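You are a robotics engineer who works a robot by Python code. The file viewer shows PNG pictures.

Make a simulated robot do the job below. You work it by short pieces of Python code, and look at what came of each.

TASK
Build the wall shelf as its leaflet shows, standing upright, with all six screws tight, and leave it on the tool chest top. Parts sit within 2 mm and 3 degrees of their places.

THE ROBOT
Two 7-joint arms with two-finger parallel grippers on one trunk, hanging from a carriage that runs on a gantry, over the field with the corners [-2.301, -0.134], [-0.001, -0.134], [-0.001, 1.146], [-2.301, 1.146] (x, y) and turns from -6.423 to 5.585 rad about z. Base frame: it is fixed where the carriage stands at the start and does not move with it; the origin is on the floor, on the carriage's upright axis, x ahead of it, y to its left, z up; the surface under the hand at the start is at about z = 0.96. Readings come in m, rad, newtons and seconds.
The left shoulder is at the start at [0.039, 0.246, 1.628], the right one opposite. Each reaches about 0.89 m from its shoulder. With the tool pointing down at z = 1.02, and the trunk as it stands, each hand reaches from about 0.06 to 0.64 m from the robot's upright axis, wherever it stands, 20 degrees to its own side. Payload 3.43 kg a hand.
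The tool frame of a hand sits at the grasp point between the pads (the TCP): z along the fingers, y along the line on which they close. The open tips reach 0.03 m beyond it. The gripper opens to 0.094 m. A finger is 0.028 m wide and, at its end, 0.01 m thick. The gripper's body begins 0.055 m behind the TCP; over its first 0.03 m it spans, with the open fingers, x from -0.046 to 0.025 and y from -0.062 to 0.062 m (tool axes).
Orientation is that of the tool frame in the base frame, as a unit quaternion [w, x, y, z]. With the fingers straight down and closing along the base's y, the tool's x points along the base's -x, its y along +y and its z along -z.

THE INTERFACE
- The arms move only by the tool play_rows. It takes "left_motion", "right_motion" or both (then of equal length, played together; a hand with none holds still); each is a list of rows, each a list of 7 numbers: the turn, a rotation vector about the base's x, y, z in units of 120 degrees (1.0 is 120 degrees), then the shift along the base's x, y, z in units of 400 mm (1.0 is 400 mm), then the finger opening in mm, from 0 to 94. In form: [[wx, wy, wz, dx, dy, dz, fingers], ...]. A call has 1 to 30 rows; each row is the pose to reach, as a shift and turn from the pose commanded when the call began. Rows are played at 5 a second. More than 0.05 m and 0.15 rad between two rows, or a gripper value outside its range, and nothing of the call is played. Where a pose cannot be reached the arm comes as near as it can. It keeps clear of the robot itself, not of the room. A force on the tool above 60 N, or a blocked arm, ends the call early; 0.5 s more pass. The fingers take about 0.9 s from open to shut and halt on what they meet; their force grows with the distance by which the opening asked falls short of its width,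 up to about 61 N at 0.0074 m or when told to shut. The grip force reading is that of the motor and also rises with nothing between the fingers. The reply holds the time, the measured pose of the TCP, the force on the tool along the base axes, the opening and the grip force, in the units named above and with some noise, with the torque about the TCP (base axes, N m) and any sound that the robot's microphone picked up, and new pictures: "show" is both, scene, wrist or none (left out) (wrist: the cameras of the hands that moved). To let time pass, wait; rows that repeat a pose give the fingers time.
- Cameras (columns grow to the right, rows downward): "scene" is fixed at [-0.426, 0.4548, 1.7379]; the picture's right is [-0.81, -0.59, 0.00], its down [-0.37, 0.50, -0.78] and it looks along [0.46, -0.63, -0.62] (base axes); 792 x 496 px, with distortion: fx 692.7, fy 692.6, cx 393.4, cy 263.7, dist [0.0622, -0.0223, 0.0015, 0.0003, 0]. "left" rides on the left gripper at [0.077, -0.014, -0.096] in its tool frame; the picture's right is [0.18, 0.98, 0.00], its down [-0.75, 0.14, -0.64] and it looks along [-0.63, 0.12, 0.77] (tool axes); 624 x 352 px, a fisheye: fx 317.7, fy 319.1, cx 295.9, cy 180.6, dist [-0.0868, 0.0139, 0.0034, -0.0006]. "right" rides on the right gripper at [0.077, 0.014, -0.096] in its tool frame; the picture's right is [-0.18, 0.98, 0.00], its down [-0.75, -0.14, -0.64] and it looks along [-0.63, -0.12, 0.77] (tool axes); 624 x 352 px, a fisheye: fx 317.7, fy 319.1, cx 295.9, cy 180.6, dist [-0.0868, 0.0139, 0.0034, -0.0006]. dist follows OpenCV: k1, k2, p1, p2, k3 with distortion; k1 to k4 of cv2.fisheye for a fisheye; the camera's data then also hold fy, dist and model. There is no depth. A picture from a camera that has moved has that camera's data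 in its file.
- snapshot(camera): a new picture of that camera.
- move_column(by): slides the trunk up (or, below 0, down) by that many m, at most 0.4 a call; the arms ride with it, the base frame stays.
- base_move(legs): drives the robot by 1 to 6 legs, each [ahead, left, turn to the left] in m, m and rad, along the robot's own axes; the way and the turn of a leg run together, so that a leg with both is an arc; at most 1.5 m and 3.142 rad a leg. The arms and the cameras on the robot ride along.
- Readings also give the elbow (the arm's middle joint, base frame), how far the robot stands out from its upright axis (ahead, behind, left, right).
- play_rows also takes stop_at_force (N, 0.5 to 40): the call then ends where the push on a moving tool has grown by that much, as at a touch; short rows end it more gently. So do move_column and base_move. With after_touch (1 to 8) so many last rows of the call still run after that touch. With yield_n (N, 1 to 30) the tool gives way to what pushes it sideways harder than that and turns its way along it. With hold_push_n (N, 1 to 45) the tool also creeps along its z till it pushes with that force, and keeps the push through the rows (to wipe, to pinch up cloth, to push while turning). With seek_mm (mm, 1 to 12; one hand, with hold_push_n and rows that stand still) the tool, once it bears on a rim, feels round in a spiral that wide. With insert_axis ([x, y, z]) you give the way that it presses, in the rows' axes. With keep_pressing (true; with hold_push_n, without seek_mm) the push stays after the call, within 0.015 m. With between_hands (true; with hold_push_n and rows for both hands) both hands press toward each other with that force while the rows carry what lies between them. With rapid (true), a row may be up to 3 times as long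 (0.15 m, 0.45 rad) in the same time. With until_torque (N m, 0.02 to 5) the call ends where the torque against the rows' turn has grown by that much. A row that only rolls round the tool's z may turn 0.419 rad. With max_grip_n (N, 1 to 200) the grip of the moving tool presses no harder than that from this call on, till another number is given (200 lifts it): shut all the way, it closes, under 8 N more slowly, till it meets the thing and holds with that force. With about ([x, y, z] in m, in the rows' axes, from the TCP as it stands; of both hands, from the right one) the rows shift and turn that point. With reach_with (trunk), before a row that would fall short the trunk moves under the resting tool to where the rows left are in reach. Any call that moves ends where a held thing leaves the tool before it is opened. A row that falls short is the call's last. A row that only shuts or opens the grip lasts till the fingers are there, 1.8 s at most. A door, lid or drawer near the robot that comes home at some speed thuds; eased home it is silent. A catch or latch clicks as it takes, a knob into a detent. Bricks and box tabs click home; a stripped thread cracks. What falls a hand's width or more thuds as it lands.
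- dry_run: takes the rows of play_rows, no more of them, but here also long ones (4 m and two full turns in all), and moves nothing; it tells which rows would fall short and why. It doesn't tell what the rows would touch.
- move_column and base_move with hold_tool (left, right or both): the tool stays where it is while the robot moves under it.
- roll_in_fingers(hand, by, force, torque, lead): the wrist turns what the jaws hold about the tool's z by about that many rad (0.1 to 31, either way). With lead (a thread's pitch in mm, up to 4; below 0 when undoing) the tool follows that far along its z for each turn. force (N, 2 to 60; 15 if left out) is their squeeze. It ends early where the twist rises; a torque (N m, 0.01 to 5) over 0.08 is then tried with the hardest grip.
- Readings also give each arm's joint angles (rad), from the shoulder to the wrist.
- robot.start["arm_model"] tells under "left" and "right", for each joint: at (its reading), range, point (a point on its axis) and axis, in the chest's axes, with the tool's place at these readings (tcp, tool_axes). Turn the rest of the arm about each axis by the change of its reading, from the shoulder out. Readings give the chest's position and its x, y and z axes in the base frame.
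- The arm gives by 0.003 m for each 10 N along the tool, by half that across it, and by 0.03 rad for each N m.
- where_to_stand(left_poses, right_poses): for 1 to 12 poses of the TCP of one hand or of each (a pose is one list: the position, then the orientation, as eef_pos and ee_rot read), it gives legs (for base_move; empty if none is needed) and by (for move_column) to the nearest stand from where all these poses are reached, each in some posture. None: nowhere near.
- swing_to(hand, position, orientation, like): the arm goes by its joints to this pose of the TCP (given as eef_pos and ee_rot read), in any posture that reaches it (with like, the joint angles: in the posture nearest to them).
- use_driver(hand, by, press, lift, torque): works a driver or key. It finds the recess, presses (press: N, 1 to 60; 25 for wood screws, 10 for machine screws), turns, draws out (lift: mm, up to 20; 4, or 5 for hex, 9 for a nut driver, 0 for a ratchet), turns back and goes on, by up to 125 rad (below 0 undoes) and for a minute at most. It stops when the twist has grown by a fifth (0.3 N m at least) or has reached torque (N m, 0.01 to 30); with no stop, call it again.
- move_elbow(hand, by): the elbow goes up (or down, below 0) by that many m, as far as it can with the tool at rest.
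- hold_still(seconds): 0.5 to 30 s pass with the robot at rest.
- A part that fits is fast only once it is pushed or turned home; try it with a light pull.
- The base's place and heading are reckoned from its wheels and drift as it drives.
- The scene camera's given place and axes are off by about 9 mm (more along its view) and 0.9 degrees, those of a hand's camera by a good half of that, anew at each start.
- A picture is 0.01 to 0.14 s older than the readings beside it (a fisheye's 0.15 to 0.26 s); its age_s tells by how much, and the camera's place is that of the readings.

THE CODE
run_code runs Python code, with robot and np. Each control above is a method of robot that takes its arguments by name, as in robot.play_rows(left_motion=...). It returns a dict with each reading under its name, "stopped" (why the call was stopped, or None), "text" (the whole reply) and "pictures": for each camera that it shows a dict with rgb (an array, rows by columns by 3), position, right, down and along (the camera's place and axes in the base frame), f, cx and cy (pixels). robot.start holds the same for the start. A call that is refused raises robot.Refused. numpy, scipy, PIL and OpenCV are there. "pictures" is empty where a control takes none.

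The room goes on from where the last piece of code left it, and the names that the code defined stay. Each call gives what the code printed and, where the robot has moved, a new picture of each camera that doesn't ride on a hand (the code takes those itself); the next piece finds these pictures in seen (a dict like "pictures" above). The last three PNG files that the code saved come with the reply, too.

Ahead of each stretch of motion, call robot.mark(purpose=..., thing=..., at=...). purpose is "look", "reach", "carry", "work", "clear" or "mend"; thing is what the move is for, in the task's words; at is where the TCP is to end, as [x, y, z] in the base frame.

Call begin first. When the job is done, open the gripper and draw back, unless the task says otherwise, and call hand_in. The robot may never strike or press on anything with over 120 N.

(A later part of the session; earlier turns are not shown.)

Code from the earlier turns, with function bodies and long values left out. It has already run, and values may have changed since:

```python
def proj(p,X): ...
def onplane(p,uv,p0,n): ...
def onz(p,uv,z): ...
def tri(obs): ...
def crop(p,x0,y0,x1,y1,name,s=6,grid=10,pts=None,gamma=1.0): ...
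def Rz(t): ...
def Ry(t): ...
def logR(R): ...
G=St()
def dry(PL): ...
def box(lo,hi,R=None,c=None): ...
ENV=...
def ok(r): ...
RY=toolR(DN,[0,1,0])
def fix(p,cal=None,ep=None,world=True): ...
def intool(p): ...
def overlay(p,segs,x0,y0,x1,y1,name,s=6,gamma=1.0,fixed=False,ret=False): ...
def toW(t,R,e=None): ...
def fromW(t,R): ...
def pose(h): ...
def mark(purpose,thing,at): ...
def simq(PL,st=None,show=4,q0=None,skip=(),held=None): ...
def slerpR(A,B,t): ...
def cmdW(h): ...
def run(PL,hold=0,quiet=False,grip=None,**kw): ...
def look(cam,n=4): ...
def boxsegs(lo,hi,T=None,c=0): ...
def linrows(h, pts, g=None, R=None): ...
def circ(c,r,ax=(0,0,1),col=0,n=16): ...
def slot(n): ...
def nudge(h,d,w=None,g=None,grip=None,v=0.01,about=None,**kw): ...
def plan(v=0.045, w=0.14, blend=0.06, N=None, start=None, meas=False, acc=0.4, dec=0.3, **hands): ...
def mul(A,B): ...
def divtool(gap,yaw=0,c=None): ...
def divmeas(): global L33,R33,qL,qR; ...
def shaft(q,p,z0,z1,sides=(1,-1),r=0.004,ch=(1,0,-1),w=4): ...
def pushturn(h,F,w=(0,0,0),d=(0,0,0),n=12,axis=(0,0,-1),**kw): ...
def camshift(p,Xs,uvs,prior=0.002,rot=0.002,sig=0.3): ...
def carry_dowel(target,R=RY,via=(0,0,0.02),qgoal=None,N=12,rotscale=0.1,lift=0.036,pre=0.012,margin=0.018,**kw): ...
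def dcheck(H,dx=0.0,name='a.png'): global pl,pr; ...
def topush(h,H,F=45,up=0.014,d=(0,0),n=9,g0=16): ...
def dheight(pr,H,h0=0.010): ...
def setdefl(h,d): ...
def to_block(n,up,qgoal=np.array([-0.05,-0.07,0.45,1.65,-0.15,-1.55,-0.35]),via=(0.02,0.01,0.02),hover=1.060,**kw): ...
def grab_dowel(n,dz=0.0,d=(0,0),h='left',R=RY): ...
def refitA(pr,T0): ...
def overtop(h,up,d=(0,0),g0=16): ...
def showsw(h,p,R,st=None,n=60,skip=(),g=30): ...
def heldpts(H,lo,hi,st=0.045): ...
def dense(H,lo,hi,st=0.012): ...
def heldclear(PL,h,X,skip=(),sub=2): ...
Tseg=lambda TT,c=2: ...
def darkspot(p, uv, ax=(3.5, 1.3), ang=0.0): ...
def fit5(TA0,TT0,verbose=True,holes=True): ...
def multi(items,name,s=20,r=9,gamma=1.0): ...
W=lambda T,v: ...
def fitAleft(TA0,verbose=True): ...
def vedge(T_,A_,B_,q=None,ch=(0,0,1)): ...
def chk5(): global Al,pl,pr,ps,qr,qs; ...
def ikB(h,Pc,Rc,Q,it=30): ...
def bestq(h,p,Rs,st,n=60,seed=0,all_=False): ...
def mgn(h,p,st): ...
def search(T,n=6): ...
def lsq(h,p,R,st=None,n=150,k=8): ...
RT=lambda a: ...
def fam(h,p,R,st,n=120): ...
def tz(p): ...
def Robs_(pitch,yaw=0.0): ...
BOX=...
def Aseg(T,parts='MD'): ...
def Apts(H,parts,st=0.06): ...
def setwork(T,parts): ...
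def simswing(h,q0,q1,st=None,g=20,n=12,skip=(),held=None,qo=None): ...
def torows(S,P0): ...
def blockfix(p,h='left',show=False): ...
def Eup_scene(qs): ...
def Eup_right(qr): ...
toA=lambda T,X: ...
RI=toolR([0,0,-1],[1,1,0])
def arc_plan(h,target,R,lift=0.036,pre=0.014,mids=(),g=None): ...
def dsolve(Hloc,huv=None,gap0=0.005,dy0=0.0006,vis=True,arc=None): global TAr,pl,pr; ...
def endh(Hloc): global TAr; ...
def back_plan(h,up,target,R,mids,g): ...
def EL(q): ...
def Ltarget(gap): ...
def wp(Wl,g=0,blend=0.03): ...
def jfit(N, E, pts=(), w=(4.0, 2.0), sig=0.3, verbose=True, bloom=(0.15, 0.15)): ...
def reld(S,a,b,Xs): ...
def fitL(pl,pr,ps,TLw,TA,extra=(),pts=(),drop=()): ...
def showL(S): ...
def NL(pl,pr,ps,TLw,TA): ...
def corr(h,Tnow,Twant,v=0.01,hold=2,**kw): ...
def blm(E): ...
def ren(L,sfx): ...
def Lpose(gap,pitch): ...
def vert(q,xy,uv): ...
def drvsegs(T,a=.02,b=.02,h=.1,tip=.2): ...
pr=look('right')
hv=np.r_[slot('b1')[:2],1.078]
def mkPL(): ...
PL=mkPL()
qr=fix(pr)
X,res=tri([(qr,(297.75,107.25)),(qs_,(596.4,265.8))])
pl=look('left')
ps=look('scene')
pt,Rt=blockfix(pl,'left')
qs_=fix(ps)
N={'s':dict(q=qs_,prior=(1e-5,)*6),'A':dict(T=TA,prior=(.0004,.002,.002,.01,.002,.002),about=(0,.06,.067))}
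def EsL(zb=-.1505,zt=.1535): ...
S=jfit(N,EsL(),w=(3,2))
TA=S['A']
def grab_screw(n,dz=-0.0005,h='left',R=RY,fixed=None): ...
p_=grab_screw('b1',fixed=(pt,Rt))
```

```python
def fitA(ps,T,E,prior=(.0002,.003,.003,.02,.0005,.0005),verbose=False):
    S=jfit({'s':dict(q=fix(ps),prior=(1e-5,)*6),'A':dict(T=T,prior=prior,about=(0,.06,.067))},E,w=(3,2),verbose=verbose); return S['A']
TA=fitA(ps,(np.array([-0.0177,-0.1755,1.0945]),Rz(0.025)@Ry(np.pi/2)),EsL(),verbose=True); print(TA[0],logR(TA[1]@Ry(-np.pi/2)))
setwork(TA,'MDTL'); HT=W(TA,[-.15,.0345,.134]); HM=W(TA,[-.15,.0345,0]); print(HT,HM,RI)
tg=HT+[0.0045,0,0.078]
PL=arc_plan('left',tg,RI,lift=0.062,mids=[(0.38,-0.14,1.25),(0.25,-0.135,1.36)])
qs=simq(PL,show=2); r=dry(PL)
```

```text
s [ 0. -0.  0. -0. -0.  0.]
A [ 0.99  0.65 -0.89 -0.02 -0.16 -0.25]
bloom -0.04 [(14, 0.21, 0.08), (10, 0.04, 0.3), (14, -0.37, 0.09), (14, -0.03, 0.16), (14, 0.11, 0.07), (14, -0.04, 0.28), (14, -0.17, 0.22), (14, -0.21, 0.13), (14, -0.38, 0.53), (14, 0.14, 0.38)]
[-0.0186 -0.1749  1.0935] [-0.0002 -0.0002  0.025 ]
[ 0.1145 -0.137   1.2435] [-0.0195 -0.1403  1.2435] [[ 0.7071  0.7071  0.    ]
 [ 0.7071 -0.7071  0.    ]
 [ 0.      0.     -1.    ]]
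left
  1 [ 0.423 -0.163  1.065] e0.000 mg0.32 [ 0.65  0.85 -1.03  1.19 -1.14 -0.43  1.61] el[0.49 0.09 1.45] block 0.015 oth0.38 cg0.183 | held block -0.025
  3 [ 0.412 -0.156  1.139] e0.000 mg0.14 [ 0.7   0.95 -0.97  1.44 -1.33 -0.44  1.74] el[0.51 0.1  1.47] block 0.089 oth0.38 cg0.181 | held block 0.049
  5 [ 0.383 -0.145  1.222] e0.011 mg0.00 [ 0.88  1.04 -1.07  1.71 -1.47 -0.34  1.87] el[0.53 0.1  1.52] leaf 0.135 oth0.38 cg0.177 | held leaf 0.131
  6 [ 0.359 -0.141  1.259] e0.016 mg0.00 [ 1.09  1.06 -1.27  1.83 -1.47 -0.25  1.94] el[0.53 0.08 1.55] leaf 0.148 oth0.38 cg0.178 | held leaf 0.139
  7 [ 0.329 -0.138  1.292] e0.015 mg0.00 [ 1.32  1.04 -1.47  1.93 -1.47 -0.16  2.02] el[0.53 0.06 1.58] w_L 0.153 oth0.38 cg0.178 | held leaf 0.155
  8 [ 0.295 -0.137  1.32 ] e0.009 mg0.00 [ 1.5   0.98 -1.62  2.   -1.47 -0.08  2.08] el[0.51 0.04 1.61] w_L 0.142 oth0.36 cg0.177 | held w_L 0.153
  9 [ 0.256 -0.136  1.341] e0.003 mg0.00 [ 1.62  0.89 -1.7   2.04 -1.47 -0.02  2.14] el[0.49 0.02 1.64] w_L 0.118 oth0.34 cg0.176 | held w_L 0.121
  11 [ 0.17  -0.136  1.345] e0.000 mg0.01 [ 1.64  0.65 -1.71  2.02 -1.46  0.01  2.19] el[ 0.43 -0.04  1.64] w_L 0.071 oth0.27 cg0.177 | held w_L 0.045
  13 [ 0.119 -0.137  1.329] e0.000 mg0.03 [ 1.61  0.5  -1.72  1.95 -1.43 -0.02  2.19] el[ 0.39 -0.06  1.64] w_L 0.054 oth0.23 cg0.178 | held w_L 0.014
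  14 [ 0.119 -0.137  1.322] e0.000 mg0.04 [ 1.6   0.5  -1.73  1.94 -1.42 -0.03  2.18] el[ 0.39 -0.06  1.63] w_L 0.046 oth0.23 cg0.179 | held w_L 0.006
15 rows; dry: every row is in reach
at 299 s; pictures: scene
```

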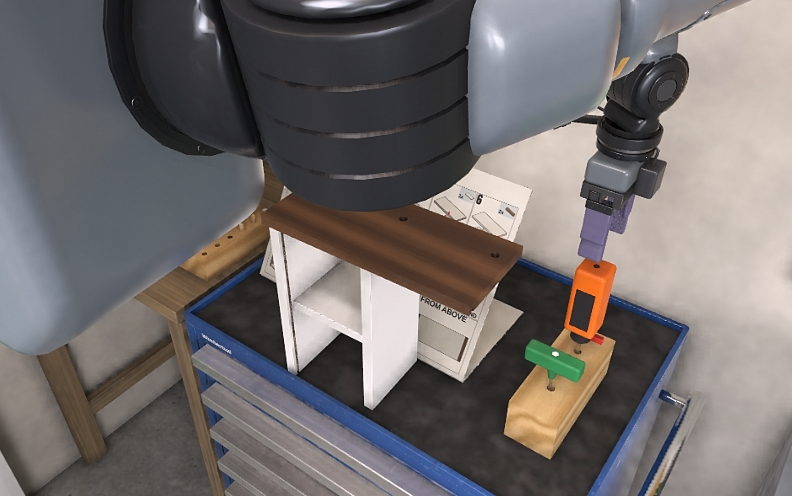

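```python
mark('carry','screw',tg)
ok(run(PL,hold=2))
pl=look('left'); ps=look('scene')
qt=intool(pl); Tt=toW(*pl['tool'])
sg=circ(HT,.005,col=1)+boxsegs(*BOX['L'],TA,2)
overlay(pl,sg,120,0,480,240,'l.png',s=3); crop(pl,265,70,335,170,'l2.png',s=10,grid=5,gamma=0.7)
for z in(.0216,.05,.06,.0716): print(z,proj(qt,[[.0022,-.0003,z]]))
```

```text
t 302.2 stopped: None
  > left_mean force: [-0.33, 0.59, -0.18]
  > right_mean force: [0.1, -0.37, -0.44]
  > left joints allow a turn about the tool's z of: [5.411, -0.698]
  > stops so far: 1
  left p [0.113, -0.1355, 1.322] F [0.0, -0.4, 0.2] T [-0.01, 0.02, 0.0] open 0.0081 gf 60.7 q [1.815, 0.422, -2.0, 1.969, -1.187, 0.087, 2.258] el [0.3701, -0.0624, 1.6927]
  pose left [ 0.1123 -0.1354  1.3216] err [-6.7  1.6  0.   5.8 -2.3  3.7]
0.0216 [[293.5064 144.9857]]
0.05 [[293.9671 116.0219]]
0.06 [[294.1024 107.7522]]
0.0716 [[294.245   99.1526]]
at 302 s; pictures: scene, l.png, l2.png
```

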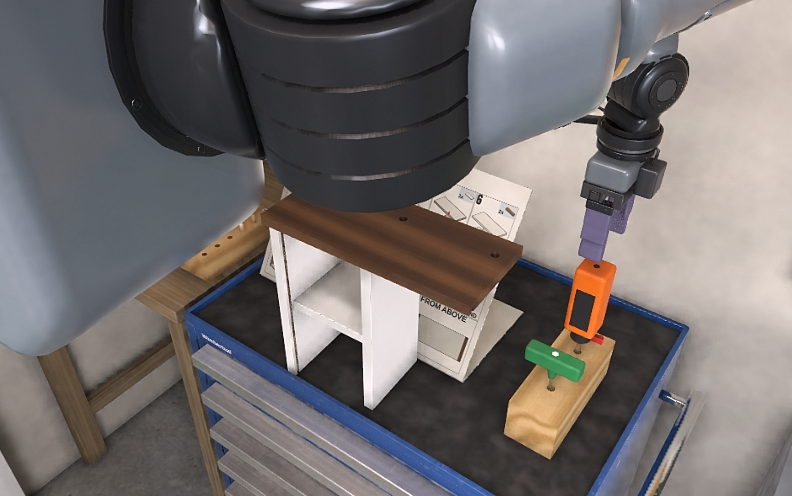

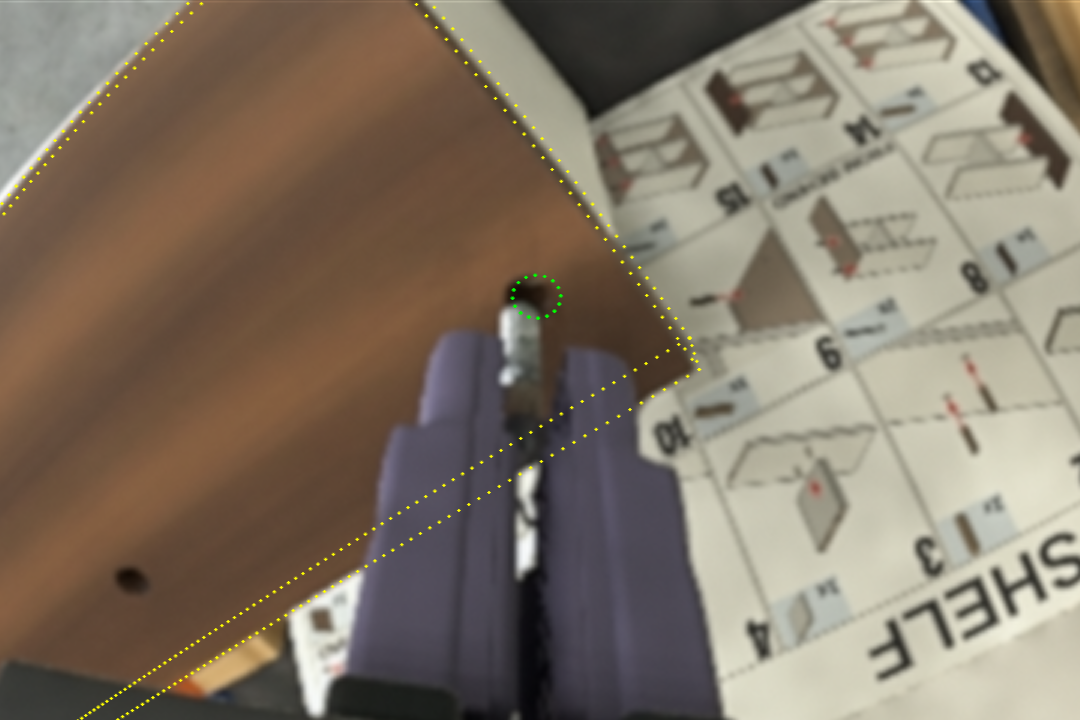

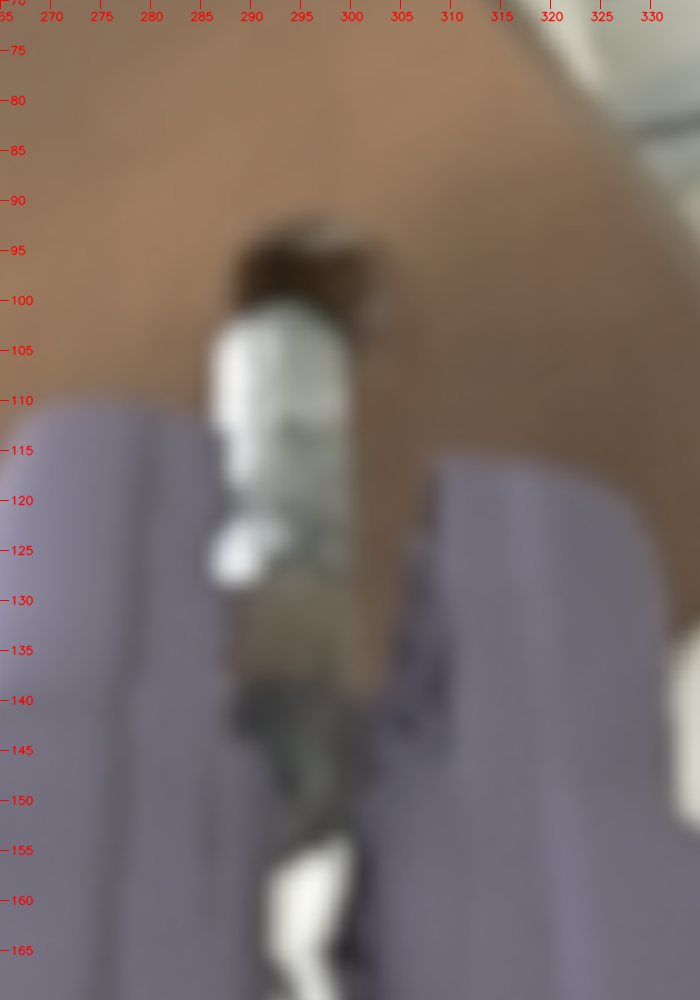

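```python
zb,zt=-.1505,.1535
def camfit(p,T,E,pts=(),prior=(.004,)*3+(.006,)*3,verbose=True,w=(5,2.5)):
    tl=toW(*p['tool'])
    S=jfit({'c':dict(q=fix(p),prior=prior,about=tl[0]),'A':dict(T=T,prior=(0,)*6)},[('c','A')+tuple(e) for e in E],[('c','A')+tuple(k) for k in pts],w=w,verbose=verbose)
    return mul(S['_D']['c'],tl),S['c']
crop(pl,150,180,180,205,'l2.png',s=20,grid=5,gamma=0.7)
Et=[([-.15,.01,zt],[-.15,.10,zt]),([-.15,0,.142],[-.15,0,.152],{'n':4}),([-.15,0,.0],[-.15,0,.07]),([-.15,.13,.02],[-.15,.13,.08])]
Tt,qc=camfit(pl,TA,Et,[([-.15,.0345,0],(163.8,193.3),.7),([-.15,.0345,.134],(296.5,98.6),.8)],w=(0,4,2))
print(Tt[0],toA(Tt,HT))
overlay(qc,circ(HT,.005,col=1)+circ(HT-[0,0,.0015],.0035,col=3)+circ(HM,.005,col=1)+boxsegs(*BOX['L'],TA,2),140,0,380,240,'l.png',s=4,fixed=True)
```

```text
c [-1.3  -0.03  0.23  0.18 -4.99 -0.5 ]
A [ 0. -0.  0. -0.  0. -0.]
bloom 0.22 [(13, 0.09, 0.14), (4, 0.03, 0.14), (12, -0.1, 0.33), (14, 0.06, 0.05), [-2.82, 0.96], [-3.41, 0.72]]
[ 0.111  -0.1354  1.3218] [0.0006 0.0035 0.0783]
at 302 s; pictures: l2.png, l.png
```

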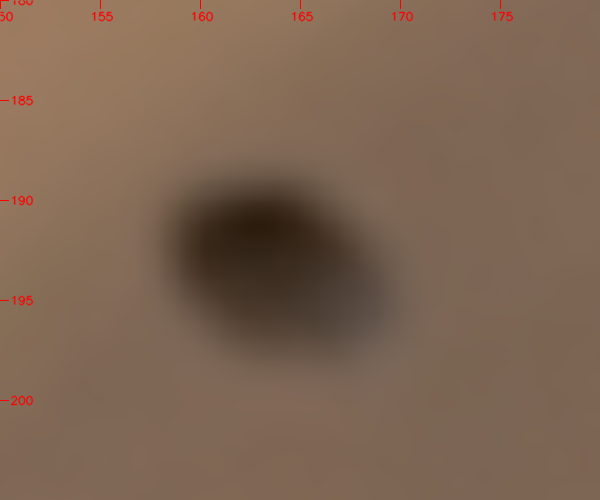

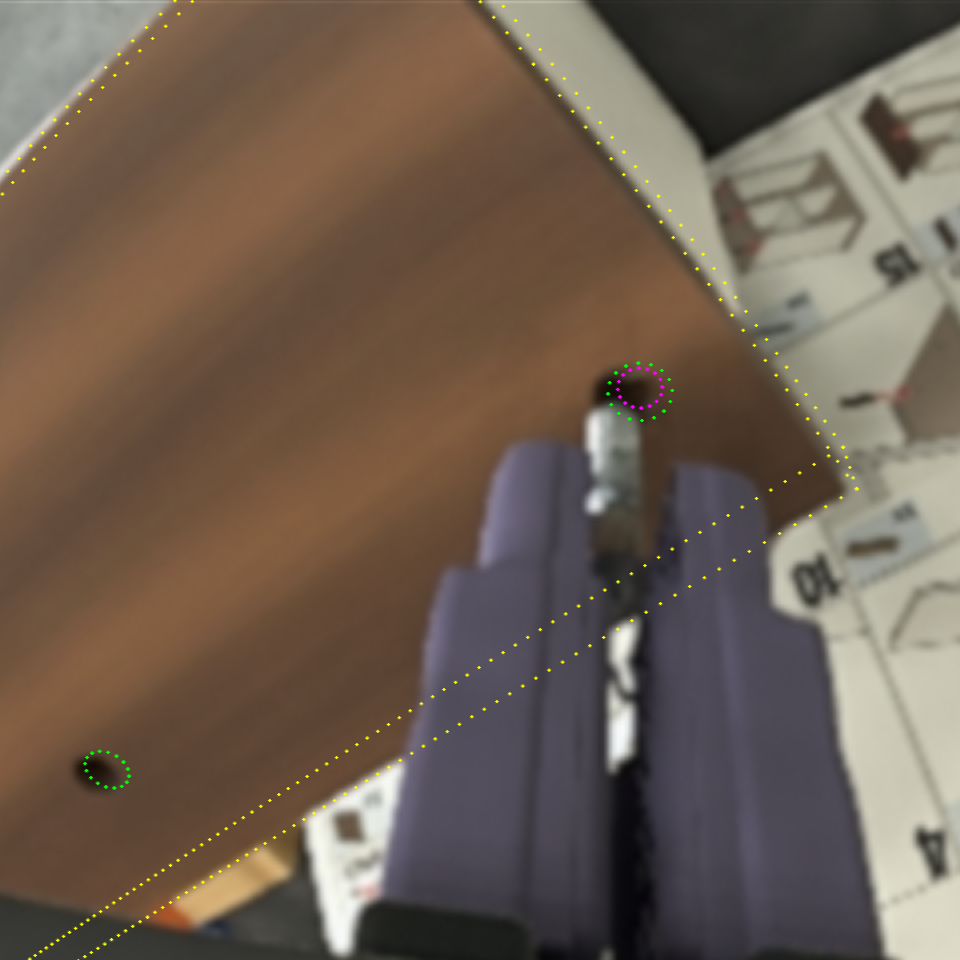

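```python
Tt,qc=camfit(pl,TA,[Et[2],Et[3]],[([-.15,.0345,0],(163.9,193.5),.4),([-.15,.0345,.134],(296.5,98.6),.5)],w=(0,3,2))
Hh=toA(Tt,HT).ravel(); print(Tt[0],Hh,onplane(qt,[(296.5,98.6)],[0,0,Hh[2]],[0,0,1]))
print(onplane(qt,[(293.0,106.3)],[0,0,0.0616],[0,0,1]))
```

```text
c [ 0.85 -0.35  0.97  2.47 -9.16 -2.29]
A [ 0.  0. -0. -0.  0. -0.]
bloom 0.17 [(10, 0.02, 0.13), (14, 0.09, 0.05), [-1.14, -0.02], [0.02, -0.63]]
[ 0.1131 -0.1357  1.3225] [-0.0011  0.0016  0.079 ] [[-0.0006  0.0016  0.079 ]]
[[ 0.0022 -0.001   0.0616]]
at 302 s; pictures: none, as the robot has not moved
```

```python
d=Tt[1]@np.array([-0.0028,0.0026,0.0134])
ok(nudge('left',d,hold=2,v=0.012))
pl=look('left'); qt=intool(pl)
crop(pl,270,80,325,135,'l2.png',s=14,grid=5,gamma=0.7); crop(pl,140,180,180,220,'l.png',s=15,grid=5,gamma=0.7)
zh=0.079-(1.3216-pose('left')[0][2]); print(zh,proj(qt,[[.0022,-.001,zh]]),proj(qt,[[.0072,-.001,zh]]))
```

```text
t 303.2 stopped: None
  > left_mean force: [0.14, 2.74, 5.4]
  > right_mean force: [0.27, 0.41, 0.54]
  > left joints allow a turn about the tool's z of: [5.411, -0.698]
  > stops so far: 1
  left p [0.1137, -0.1388, 1.3099] F [0.9, 1.2, 5.8] T [0.1, -0.04, -0.03] open 0.0081 gf 61.6 q [1.791, 0.415, -2.012, 1.943, -1.175, 0.072, 2.241] el [0.3678, -0.0683, 1.6854]
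  pose left [ 0.1132 -0.1388  1.3098] err [-5.7  1.9  1.7  9.  -2.1  4.7]
0.06718340025705731 [[293.0187 102.1226]] [[294.5231  94.6273]]
at 303 s; pictures: scene, l2.png, l.png
```

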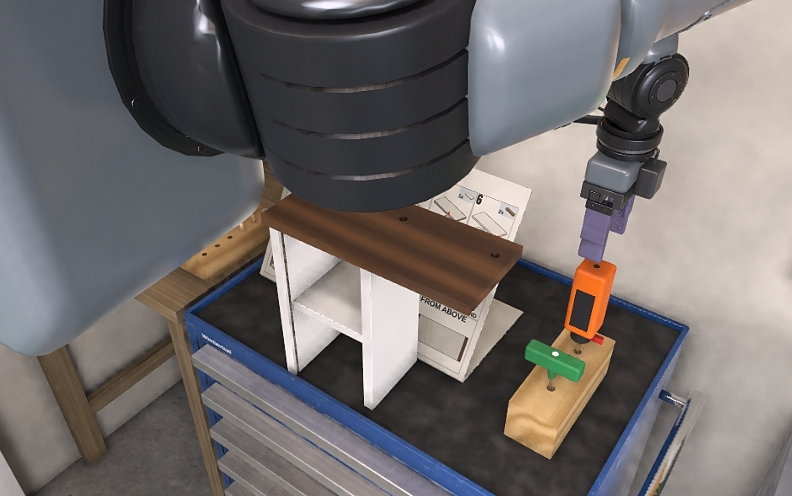

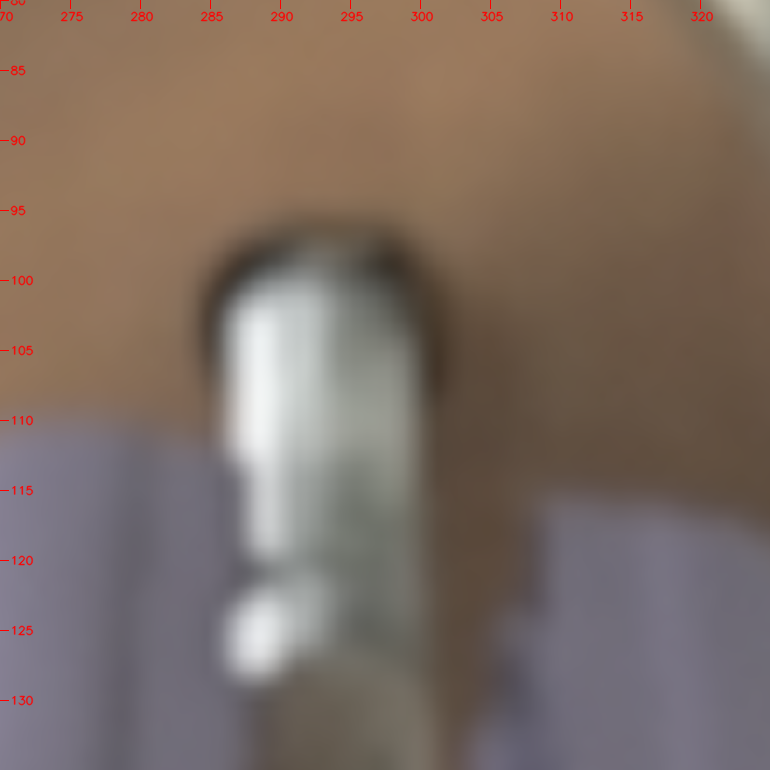

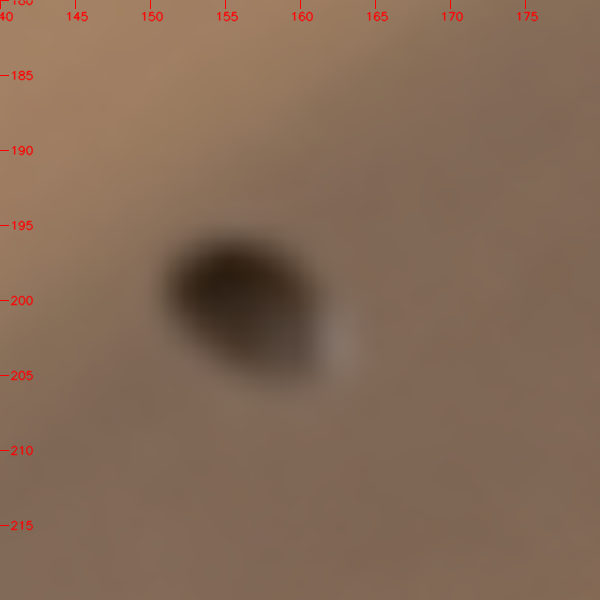

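```python
p0,R0=cmdW('left'); ex=R0[:,0]
r=run(linrows('left',[(p0+ex*0.0012+[0,0,0.0005],0.002),(p0+ex*0.0012+[0,0,-0.004],0.0015),(p0+ex*0.0002+[0,0,-0.013],0.003)]),stop_at_force=5,max_grip_n=15)
pl=look('left'); qt=intool(pl)
crop(pl,265,80,335,170,'l2.png',s=10,grid=5,gamma=0.7)
```

```text
t 305.4 stopped: stopped in row 8 (left hand): the force on the tool changed by as much as was asked; the commanded pose now lies on the row's line, as far along as the tool got
  > left joints allow a turn about the tool's z of: [5.411, -0.698]
  > stops so far: 1
  > stopped in row 8 (left hand): the force on the tool changed by as much as was asked; the commanded pose now lies on the row's line, as far along as the tool got
  left p [0.1127, -0.139, 1.297] F [-0.3, -0.1, 0.0] T [-0.02, -0.02, -0.02] open 0.0089 gf 16.7 q [1.765, 0.417, -2.021, 1.937, -1.159, 0.04, 2.232] el [0.3687, -0.0692, 1.6776]
  pose left [ 0.1128 -0.1387  1.2978] err [0. 0. 0. 0. 0. 0.]
at 305 s; pictures: scene, l2.png
```

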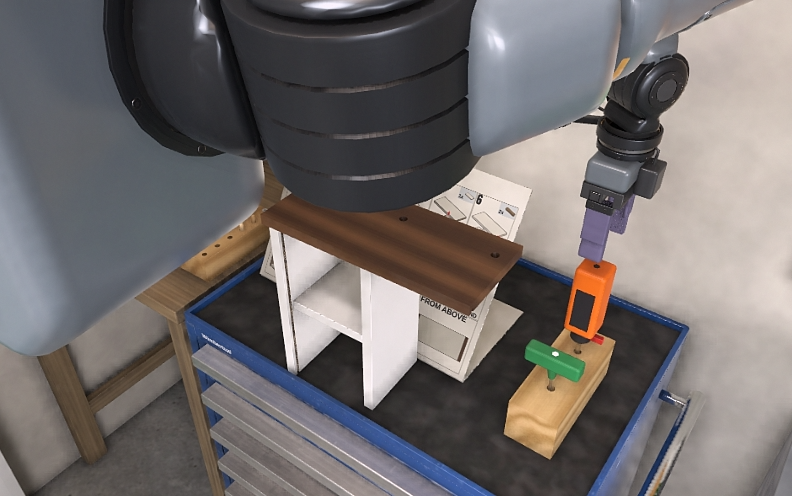

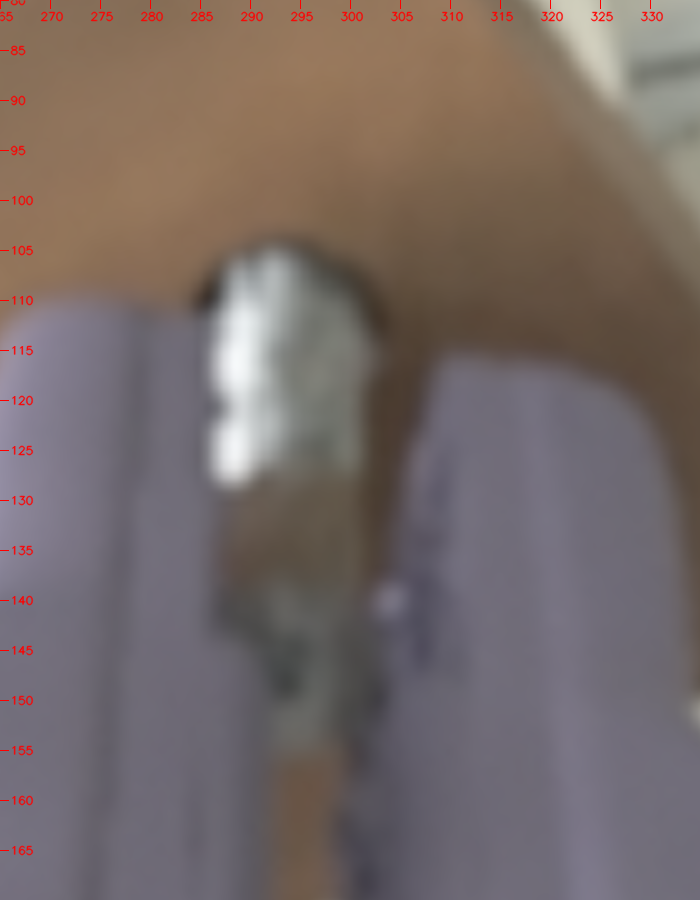

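```python
G.held['left']=None
ENV['s_T']=box(HT-[.005,.005,0],HT+[.005,.005,.035])
def release_to(h,target,R,mids,up=0.03,g=20):
    p0,R0=cmdW(h)
    pts=[p0+[0,0,up]]+[np.array(m) for m in mids]+[np.array(target)]; L=np.r_[0,np.cumsum(np.linalg.norm(np.diff(pts,axis=0),axis=1))]; L/=L[-1]
    PL=plan(start={h:(p0,R0,float(g))},**{h:[(pts[0],R0,g,0.012)]+[(p,slerpR(R0,R,t),g,0.09) for p,t in zip(pts[1:-1],L[1:-1])]+[(pts[-1],R,g)]})
    return {h:((p0,R0,G.grip[h]),[(p0,R0,float(g))]+PL[h][1])}
hv=np.r_[slot('c1')[:2],1.072]+[-0.002,0.001,0]
PL=release_to('left',hv,RY,[(0.25,-0.14,1.335),(0.43,-0.155,1.2)])
qs=simq(PL,show=3); r=dry(PL)
mark('reach','screw',hv); ok(run(PL,hold=1))
pl=look('left'); ps=look('scene'); pt,Rt=blockfix(pl,'left'); print(pt,logR(Rt@RY.T))
crop(pl,220,20,380,180,'l.png',s=5); crop(ps,250,150,450,300,'s.png',s=5)
```

```text
left
  2 [ 0.131 -0.139  1.329] e0.000 mg0.27 [ 1.83  0.48 -2.    1.99 -1.2   0.09  2.25] el[ 0.39 -0.06  1.7 ] s_T 0.020 oth0.23 cg0.181 
  5 [ 0.261 -0.142  1.316] e0.000 mg0.27 [ 1.86  0.82 -2.1   2.02 -1.2   0.04  2.15] el[0.48 0.01 1.69] w_L 0.109 oth0.34 cg0.182 
  8 [ 0.371 -0.15   1.243] e0.000 mg0.35 [ 1.75  0.99 -2.21  1.82 -1.07 -0.02  2.  ] el[0.52 0.05 1.65] leaf 0.145 oth0.38 cg0.184 
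  11 [ 0.441 -0.157  1.134] e0.000 mg0.31 [ 1.5   0.95 -2.26  1.49 -0.83  0.02  1.98] el[0.51 0.04 1.59] block 0.084 oth0.38 cg0.183 
  14 [ 0.45  -0.16   1.072] e0.000 mg0.32 [ 1.33  0.86 -2.24  1.29 -0.71  0.06  2.04] el[0.49 0.03 1.55] block 0.022 oth0.38 cg0.182 
15 rows; dry: every row is in reach
t 309.4 stopped: None
  > left joints allow a turn about the tool's z of: [5.061, -1.222]
  > stops so far: 1
  left p [0.4532, -0.1582, 1.0708] F [0.4, -0.4, -0.3] T [0.0, 0.03, -0.05] open 0.0196 gf 0.1 q [1.267, 0.881, -2.121, 1.269, -0.766, 0.03, 1.976] el [0.4972, 0.0379, 1.5444]
  pose left [ 0.4527 -0.1593  1.0712] err [ 2.2  0.2 -0.8  3.1  3.6 -3.7]
6 marks [-8. -3.]
shift [ 4.97 -1.2   0.28  0.01 -1.05 -3.34] sd [0.38 0.39 0.6  1.95 1.97 1.7 ] res [ 0.2  0.2  0.3 -0.3 -0.2 -0.4 -0.5 -0.4  0.2  0.6 -0.1  0.3]
[ 0.4575 -0.1606  1.0715] [ 0.0031  0.0025 -0.007 ]
at 309 s; pictures: scene, l.png, s.png
```

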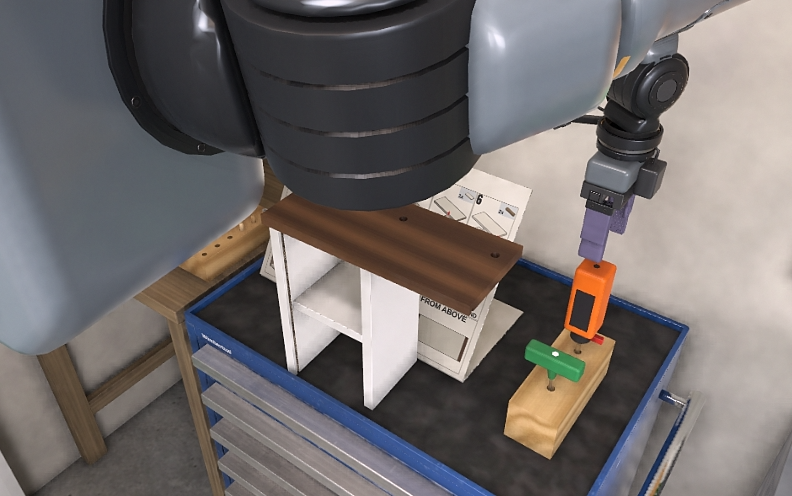

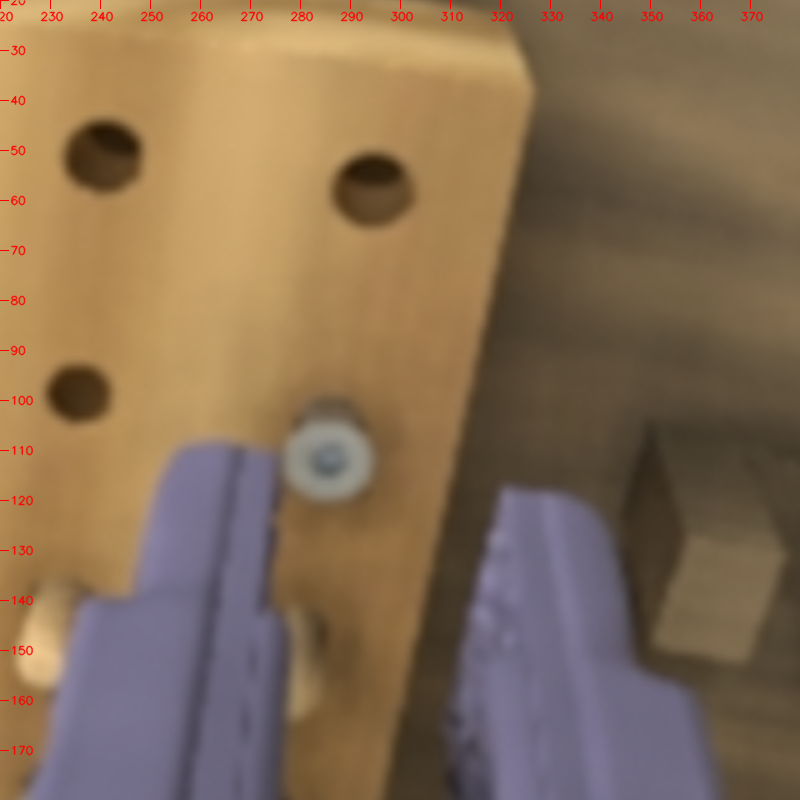

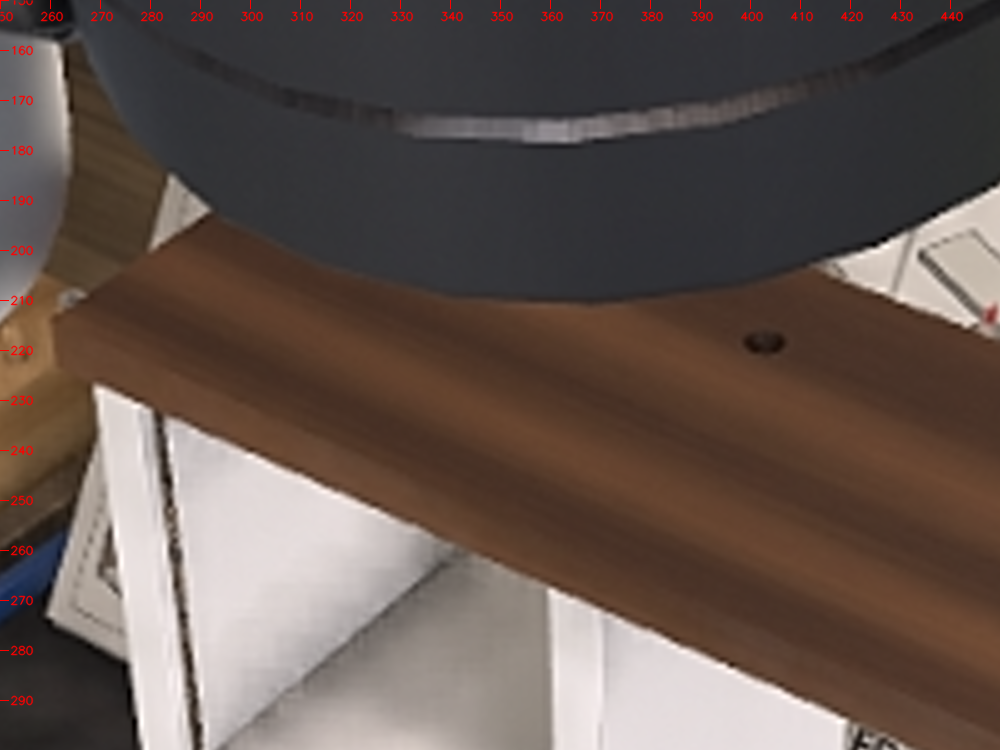

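```python
def grab_screw(n,dz=0.0003,h='left',R=RY,fixed=None):
    if fixed is None: p=look(h); pt,Rt=blockfix(p,h)
    else: pt,Rt=fixed
    G.cmd[h]=fromW(pt,Rt)
    s=slot(n); pd=np.array([s[0],s[1],1.0382+dz]); mark('reach','screw',pd)
    PL=plan(v=0.02,blend=0.008,**{h:[(pd+[0,0,0.016],R,20),(pd,R,20)]})
    r=ok(run(PL,grip={h:0},quiet=True,max_grip_n=20)); G.held[h]=np.array([[0,0,0.073],[0,0,0.055],[0,0,0.04]])
    p=look(h); pt,Rt=blockfix(p,h); G.empty.append(n); G.pick=(pt,Rt); G.cmd[h]=fromW(pt,Rt)
    G.sw=Rt.T@(np.r_[s[:2],1.0146]-pt); print('gripped',r[h+'_opening'],r[h+'_grasp_force'],'true',pt,logR(Rt@R.T).round(4),'head in tool',G.sw,'F',r[h+'_force']); return p
p_=grab_screw('c1',fixed=(pt,Rt))
crop(p_,260,100,340,170,'l.png',s=8)
tg=HM+[0.006,-0.001,0.0235+0.050+0.006]
PL=arc_plan('left',tg,RI,lift=0.058,mids=[(0.40,-0.145,1.27),(0.24,-0.135,1.385),(0.06,-0.138,1.385)])
qs=simq(PL,show=2); r=dry(PL)
```

```text
6 marks [-11.  -6.]
shift [ 5.8  -1.92  0.21  0.1  -1.49 -4.61] sd [0.31 0.31 0.44 1.93 1.95 1.62] res [ 0.4  0.2  0.3 -0.5 -0.2 -0.4 -0.6 -0.4  0.1  0.8 -0.1  0.2]
gripped 0.0087 19.2 true [ 0.4517 -0.1607  1.0378] [ 0.0008 -0.0081  0.0007] head in tool [0.0002 0.0006 0.0232] F [-0.4, 0.3, 0.2]
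left
  1 [ 0.452 -0.161  1.067] e0.000 mg0.46 [ 1.25  0.87 -2.11  1.25 -0.77  0.02  1.98] el[0.49 0.03 1.54] block 0.017 oth0.38 cg0.183 | held block -0.018
  3 [ 0.438 -0.157  1.142] e0.000 mg0.47 [ 1.42  0.99 -2.1   1.5  -0.92 -0.04  1.99] el[0.52 0.05 1.58] block 0.091 oth0.38 cg0.184 | held block 0.049
  5 [ 0.409 -0.149  1.225] e0.000 mg0.35 [ 1.6   1.07 -2.06  1.73 -1.11 -0.06  2.  ] el[0.53 0.07 1.62] leaf 0.151 oth0.38 cg0.185 | held block 0.132
  7 [ 0.357 -0.143  1.297] e0.000 mg0.19 [ 1.73  1.06 -2.    1.92 -1.28 -0.03  2.09] el[0.53 0.07 1.65] leaf 0.173 oth0.38 cg0.183 | held leaf 0.165
  9 [ 0.286 -0.138  1.349] e0.000 mg0.10 [ 1.81  0.93 -1.92  2.04 -1.37  0.05  2.23] el[0.51 0.03 1.67] w_L 0.151 oth0.36 cg0.179 | held w_L 0.154
  11 [ 0.203 -0.136  1.38 ] e0.000 mg0.07 [ 1.84  0.73 -1.85  2.07 -1.39  0.13  2.35] el[ 0.46 -0.01  1.69] s_T 0.096 oth0.30 cg0.177 | held s_T 0.089
  13 [ 0.115 -0.137  1.384] e0.000 mg0.09 [ 1.82  0.48 -1.8   2.   -1.38  0.15  2.42] el[ 0.38 -0.06  1.7 ] s_T 0.075 oth0.23 cg0.176 | held s_T 0.032
  15 [ 0.03  -0.139  1.364] e0.000 mg0.12 [ 1.77  0.23 -1.8   1.84 -1.34  0.14  2.4 ] el[ 0.3  -0.08  1.69] s_T 0.082 oth0.16 cg0.178 | held w_L 0.046
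  17 [-0.013 -0.141  1.331] e0.000 mg0.17 [ 1.72  0.1  -1.84  1.71 -1.3   0.11  2.35] el[ 0.26 -0.09  1.67] w_L 0.055 oth0.13 cg0.179 | held w_L 0.012
  18 [-0.013 -0.141  1.323] e0.000 mg0.18 [ 1.7   0.09 -1.85  1.71 -1.29  0.1   2.35] el[ 0.26 -0.09  1.67] w_L 0.047 oth0.13 cg0.180 | held w_L 0.004
19 rows; dry: every row is in reach
at 312 s; pictures: scene, l.png
```

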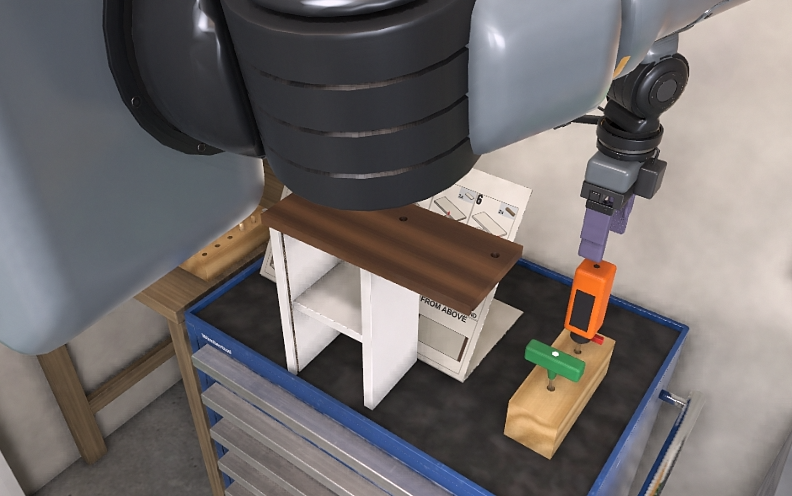

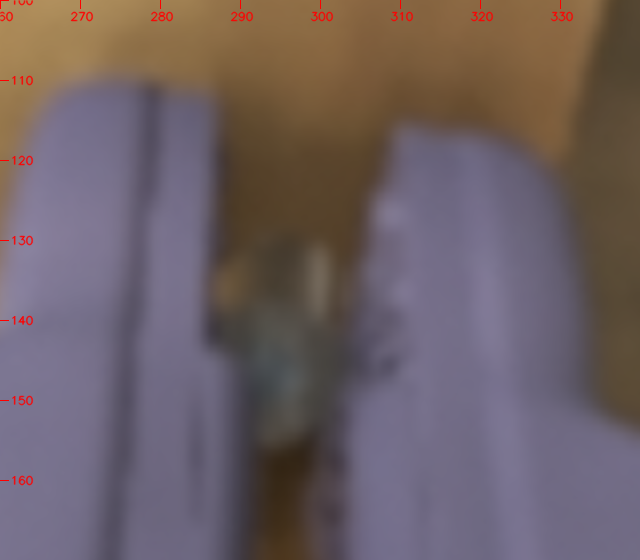

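```python
tg=HM+[0.006,-0.001,0.0235+0.050+0.008]
PL=arc_plan('left',tg,RI,lift=0.058,mids=[(0.40,-0.145,1.27),(0.24,-0.135,1.385),(0.06,-0.138,1.385)])
mark('carry','screw',tg); ok(run(PL,hold=2))
pl=look('left'); ps=look('scene'); qt=intool(pl)
sg=circ(HM,.005,col=1)+boxsegs(*BOX['L'],TA,2)
overlay(pl,sg,100,0,480,240,'l.png',s=3); crop(pl,270,75,325,135,'l2.png',s=13,grid=5,gamma=0.7)
overlay(ps,circ(HM,.005,col=1),370,170,440,240,'s.png',s=10)
```

```text
t 316.3 stopped: None
  > left_mean force: [0.03, 0.16, -0.33]
  > right_mean force: [-0.1, 0.23, -0.09]
  > left joints allow a turn about the tool's z of: [5.76, -0.698]
  > stops so far: 1
  left p [-0.0173, -0.1399, 1.324] F [-0.1, -0.4, -0.2] T [0.05, 0.01, 0.03] open 0.0087 gf 18.6 q [1.81, 0.051, -1.962, 1.726, -1.157, 0.18, 2.412] el [0.2452, -0.0883, 1.696]
  pose left [-0.0184 -0.1399  1.3248] err [-4.9  1.5 -0.2  0.6  3.8  5.6]
at 316 s; pictures: scene, l.png, l2.png, s.png
```

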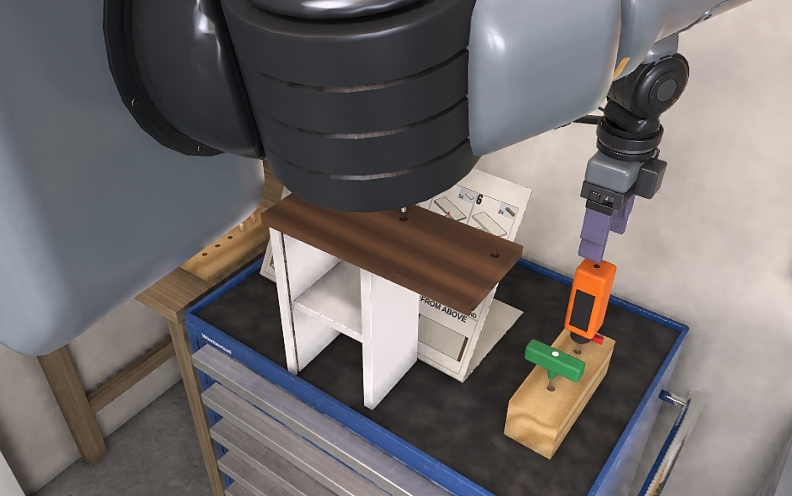

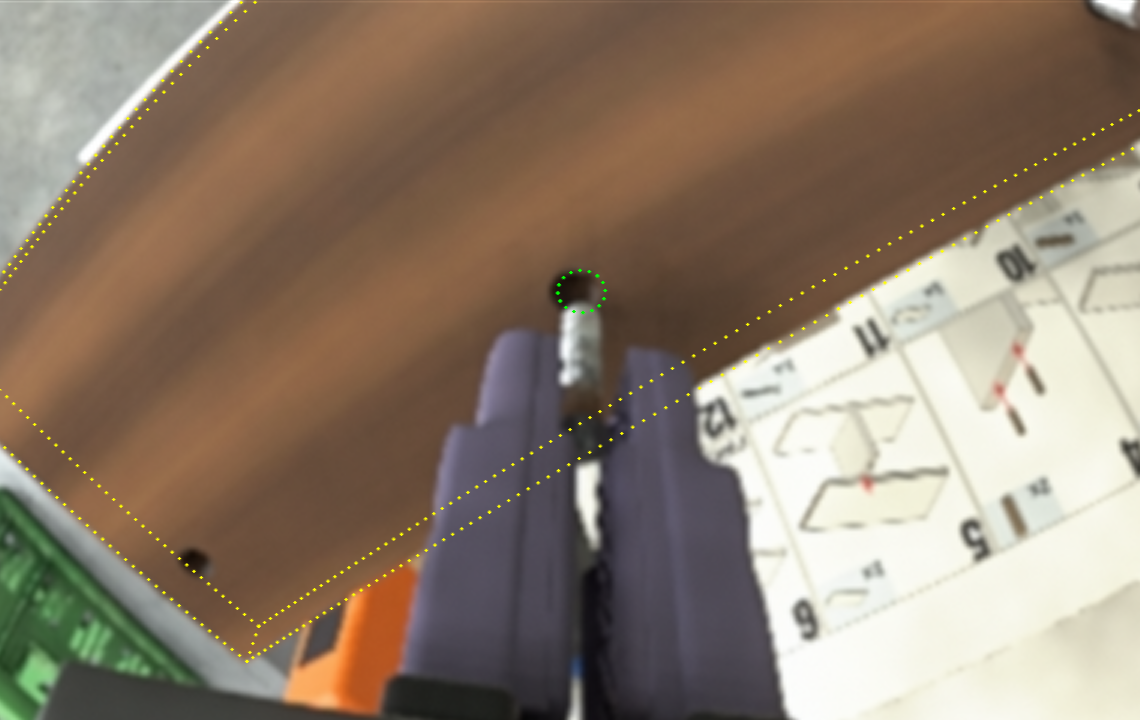

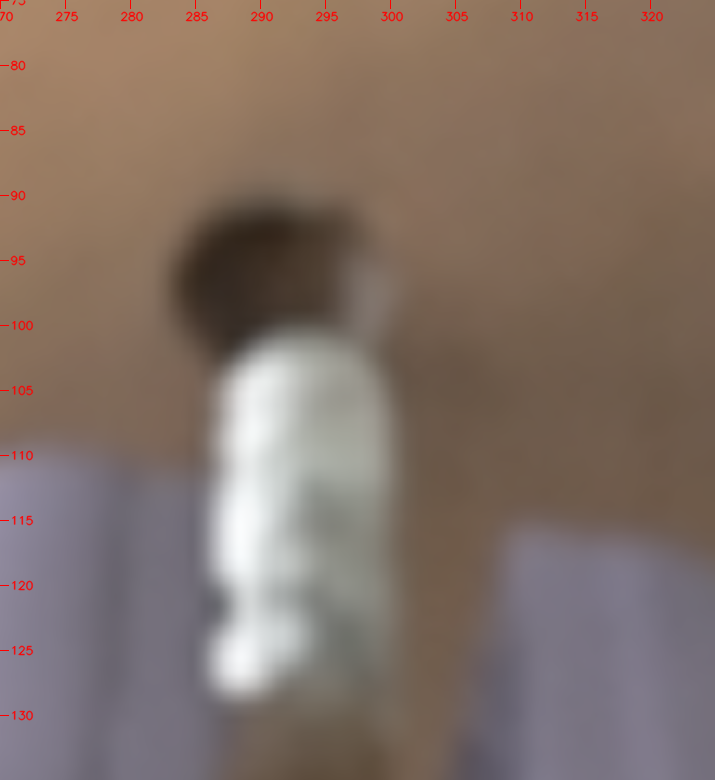

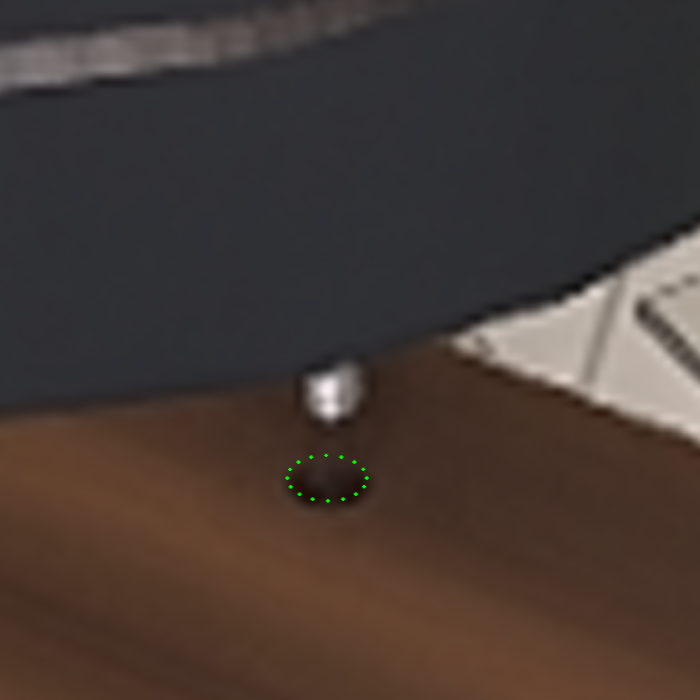

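```python
zh=pose('left')[0][2]+0.0007-HM[2]
X=onplane(qt,[(291.7,97.3)],[0,0,zh],[0,0,1])[0]; print(X)
tip=np.array([-0.0002,-0.0008]); p0,R0=cmdW('left'); d=R0@np.r_[X[:2]-tip,0]; print(d)
r=run(linrows('left',[(p0+d+[0,0,-0.004],0.003),(p0+d+[0,0,-(zh-0.0552)-0.003],0.004)]),stop_at_force=5)
pl=look('left'); qt=intool(pl); print('hole plane in tool',pose('left')[0][2]+0.0007-HM[2])
crop(pl,265,80,335,170,'l2.png',s=8,grid=5,gamma=0.7)
```

```text
[-0.0016 -0.0013  0.082 ]
[-0.0014 -0.0006  0.    ]
t 318.8 stopped: stopped in row 9 (left hand): the force on the tool changed by as much as was asked; the commanded pose now lies on the row's line, as far along as the tool got
  > left joints allow a turn about the tool's z of: [5.76, -0.698]
  > stops so far: 1
  > stopped in row 9 (left hand): the force on the tool changed by as much as was asked; the commanded pose now lies on the row's line, as far along as the tool got
  left p [-0.0187, -0.1414, 1.2995] F [0.2, -0.7, 0.3] T [0.0, -0.03, -0.03] open 0.0087 gf 19.4 q [1.761, 0.037, -1.99, 1.698, -1.134, 0.138, 2.398] el [0.241, -0.0904, 1.6774]
  pose left [-0.0194 -0.1406  1.2996] err [0. 0. 0. 0. 0. 0.]
hole plane in tool 0.056818850007976485
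at 319 s; pictures: scene, l2.png
```

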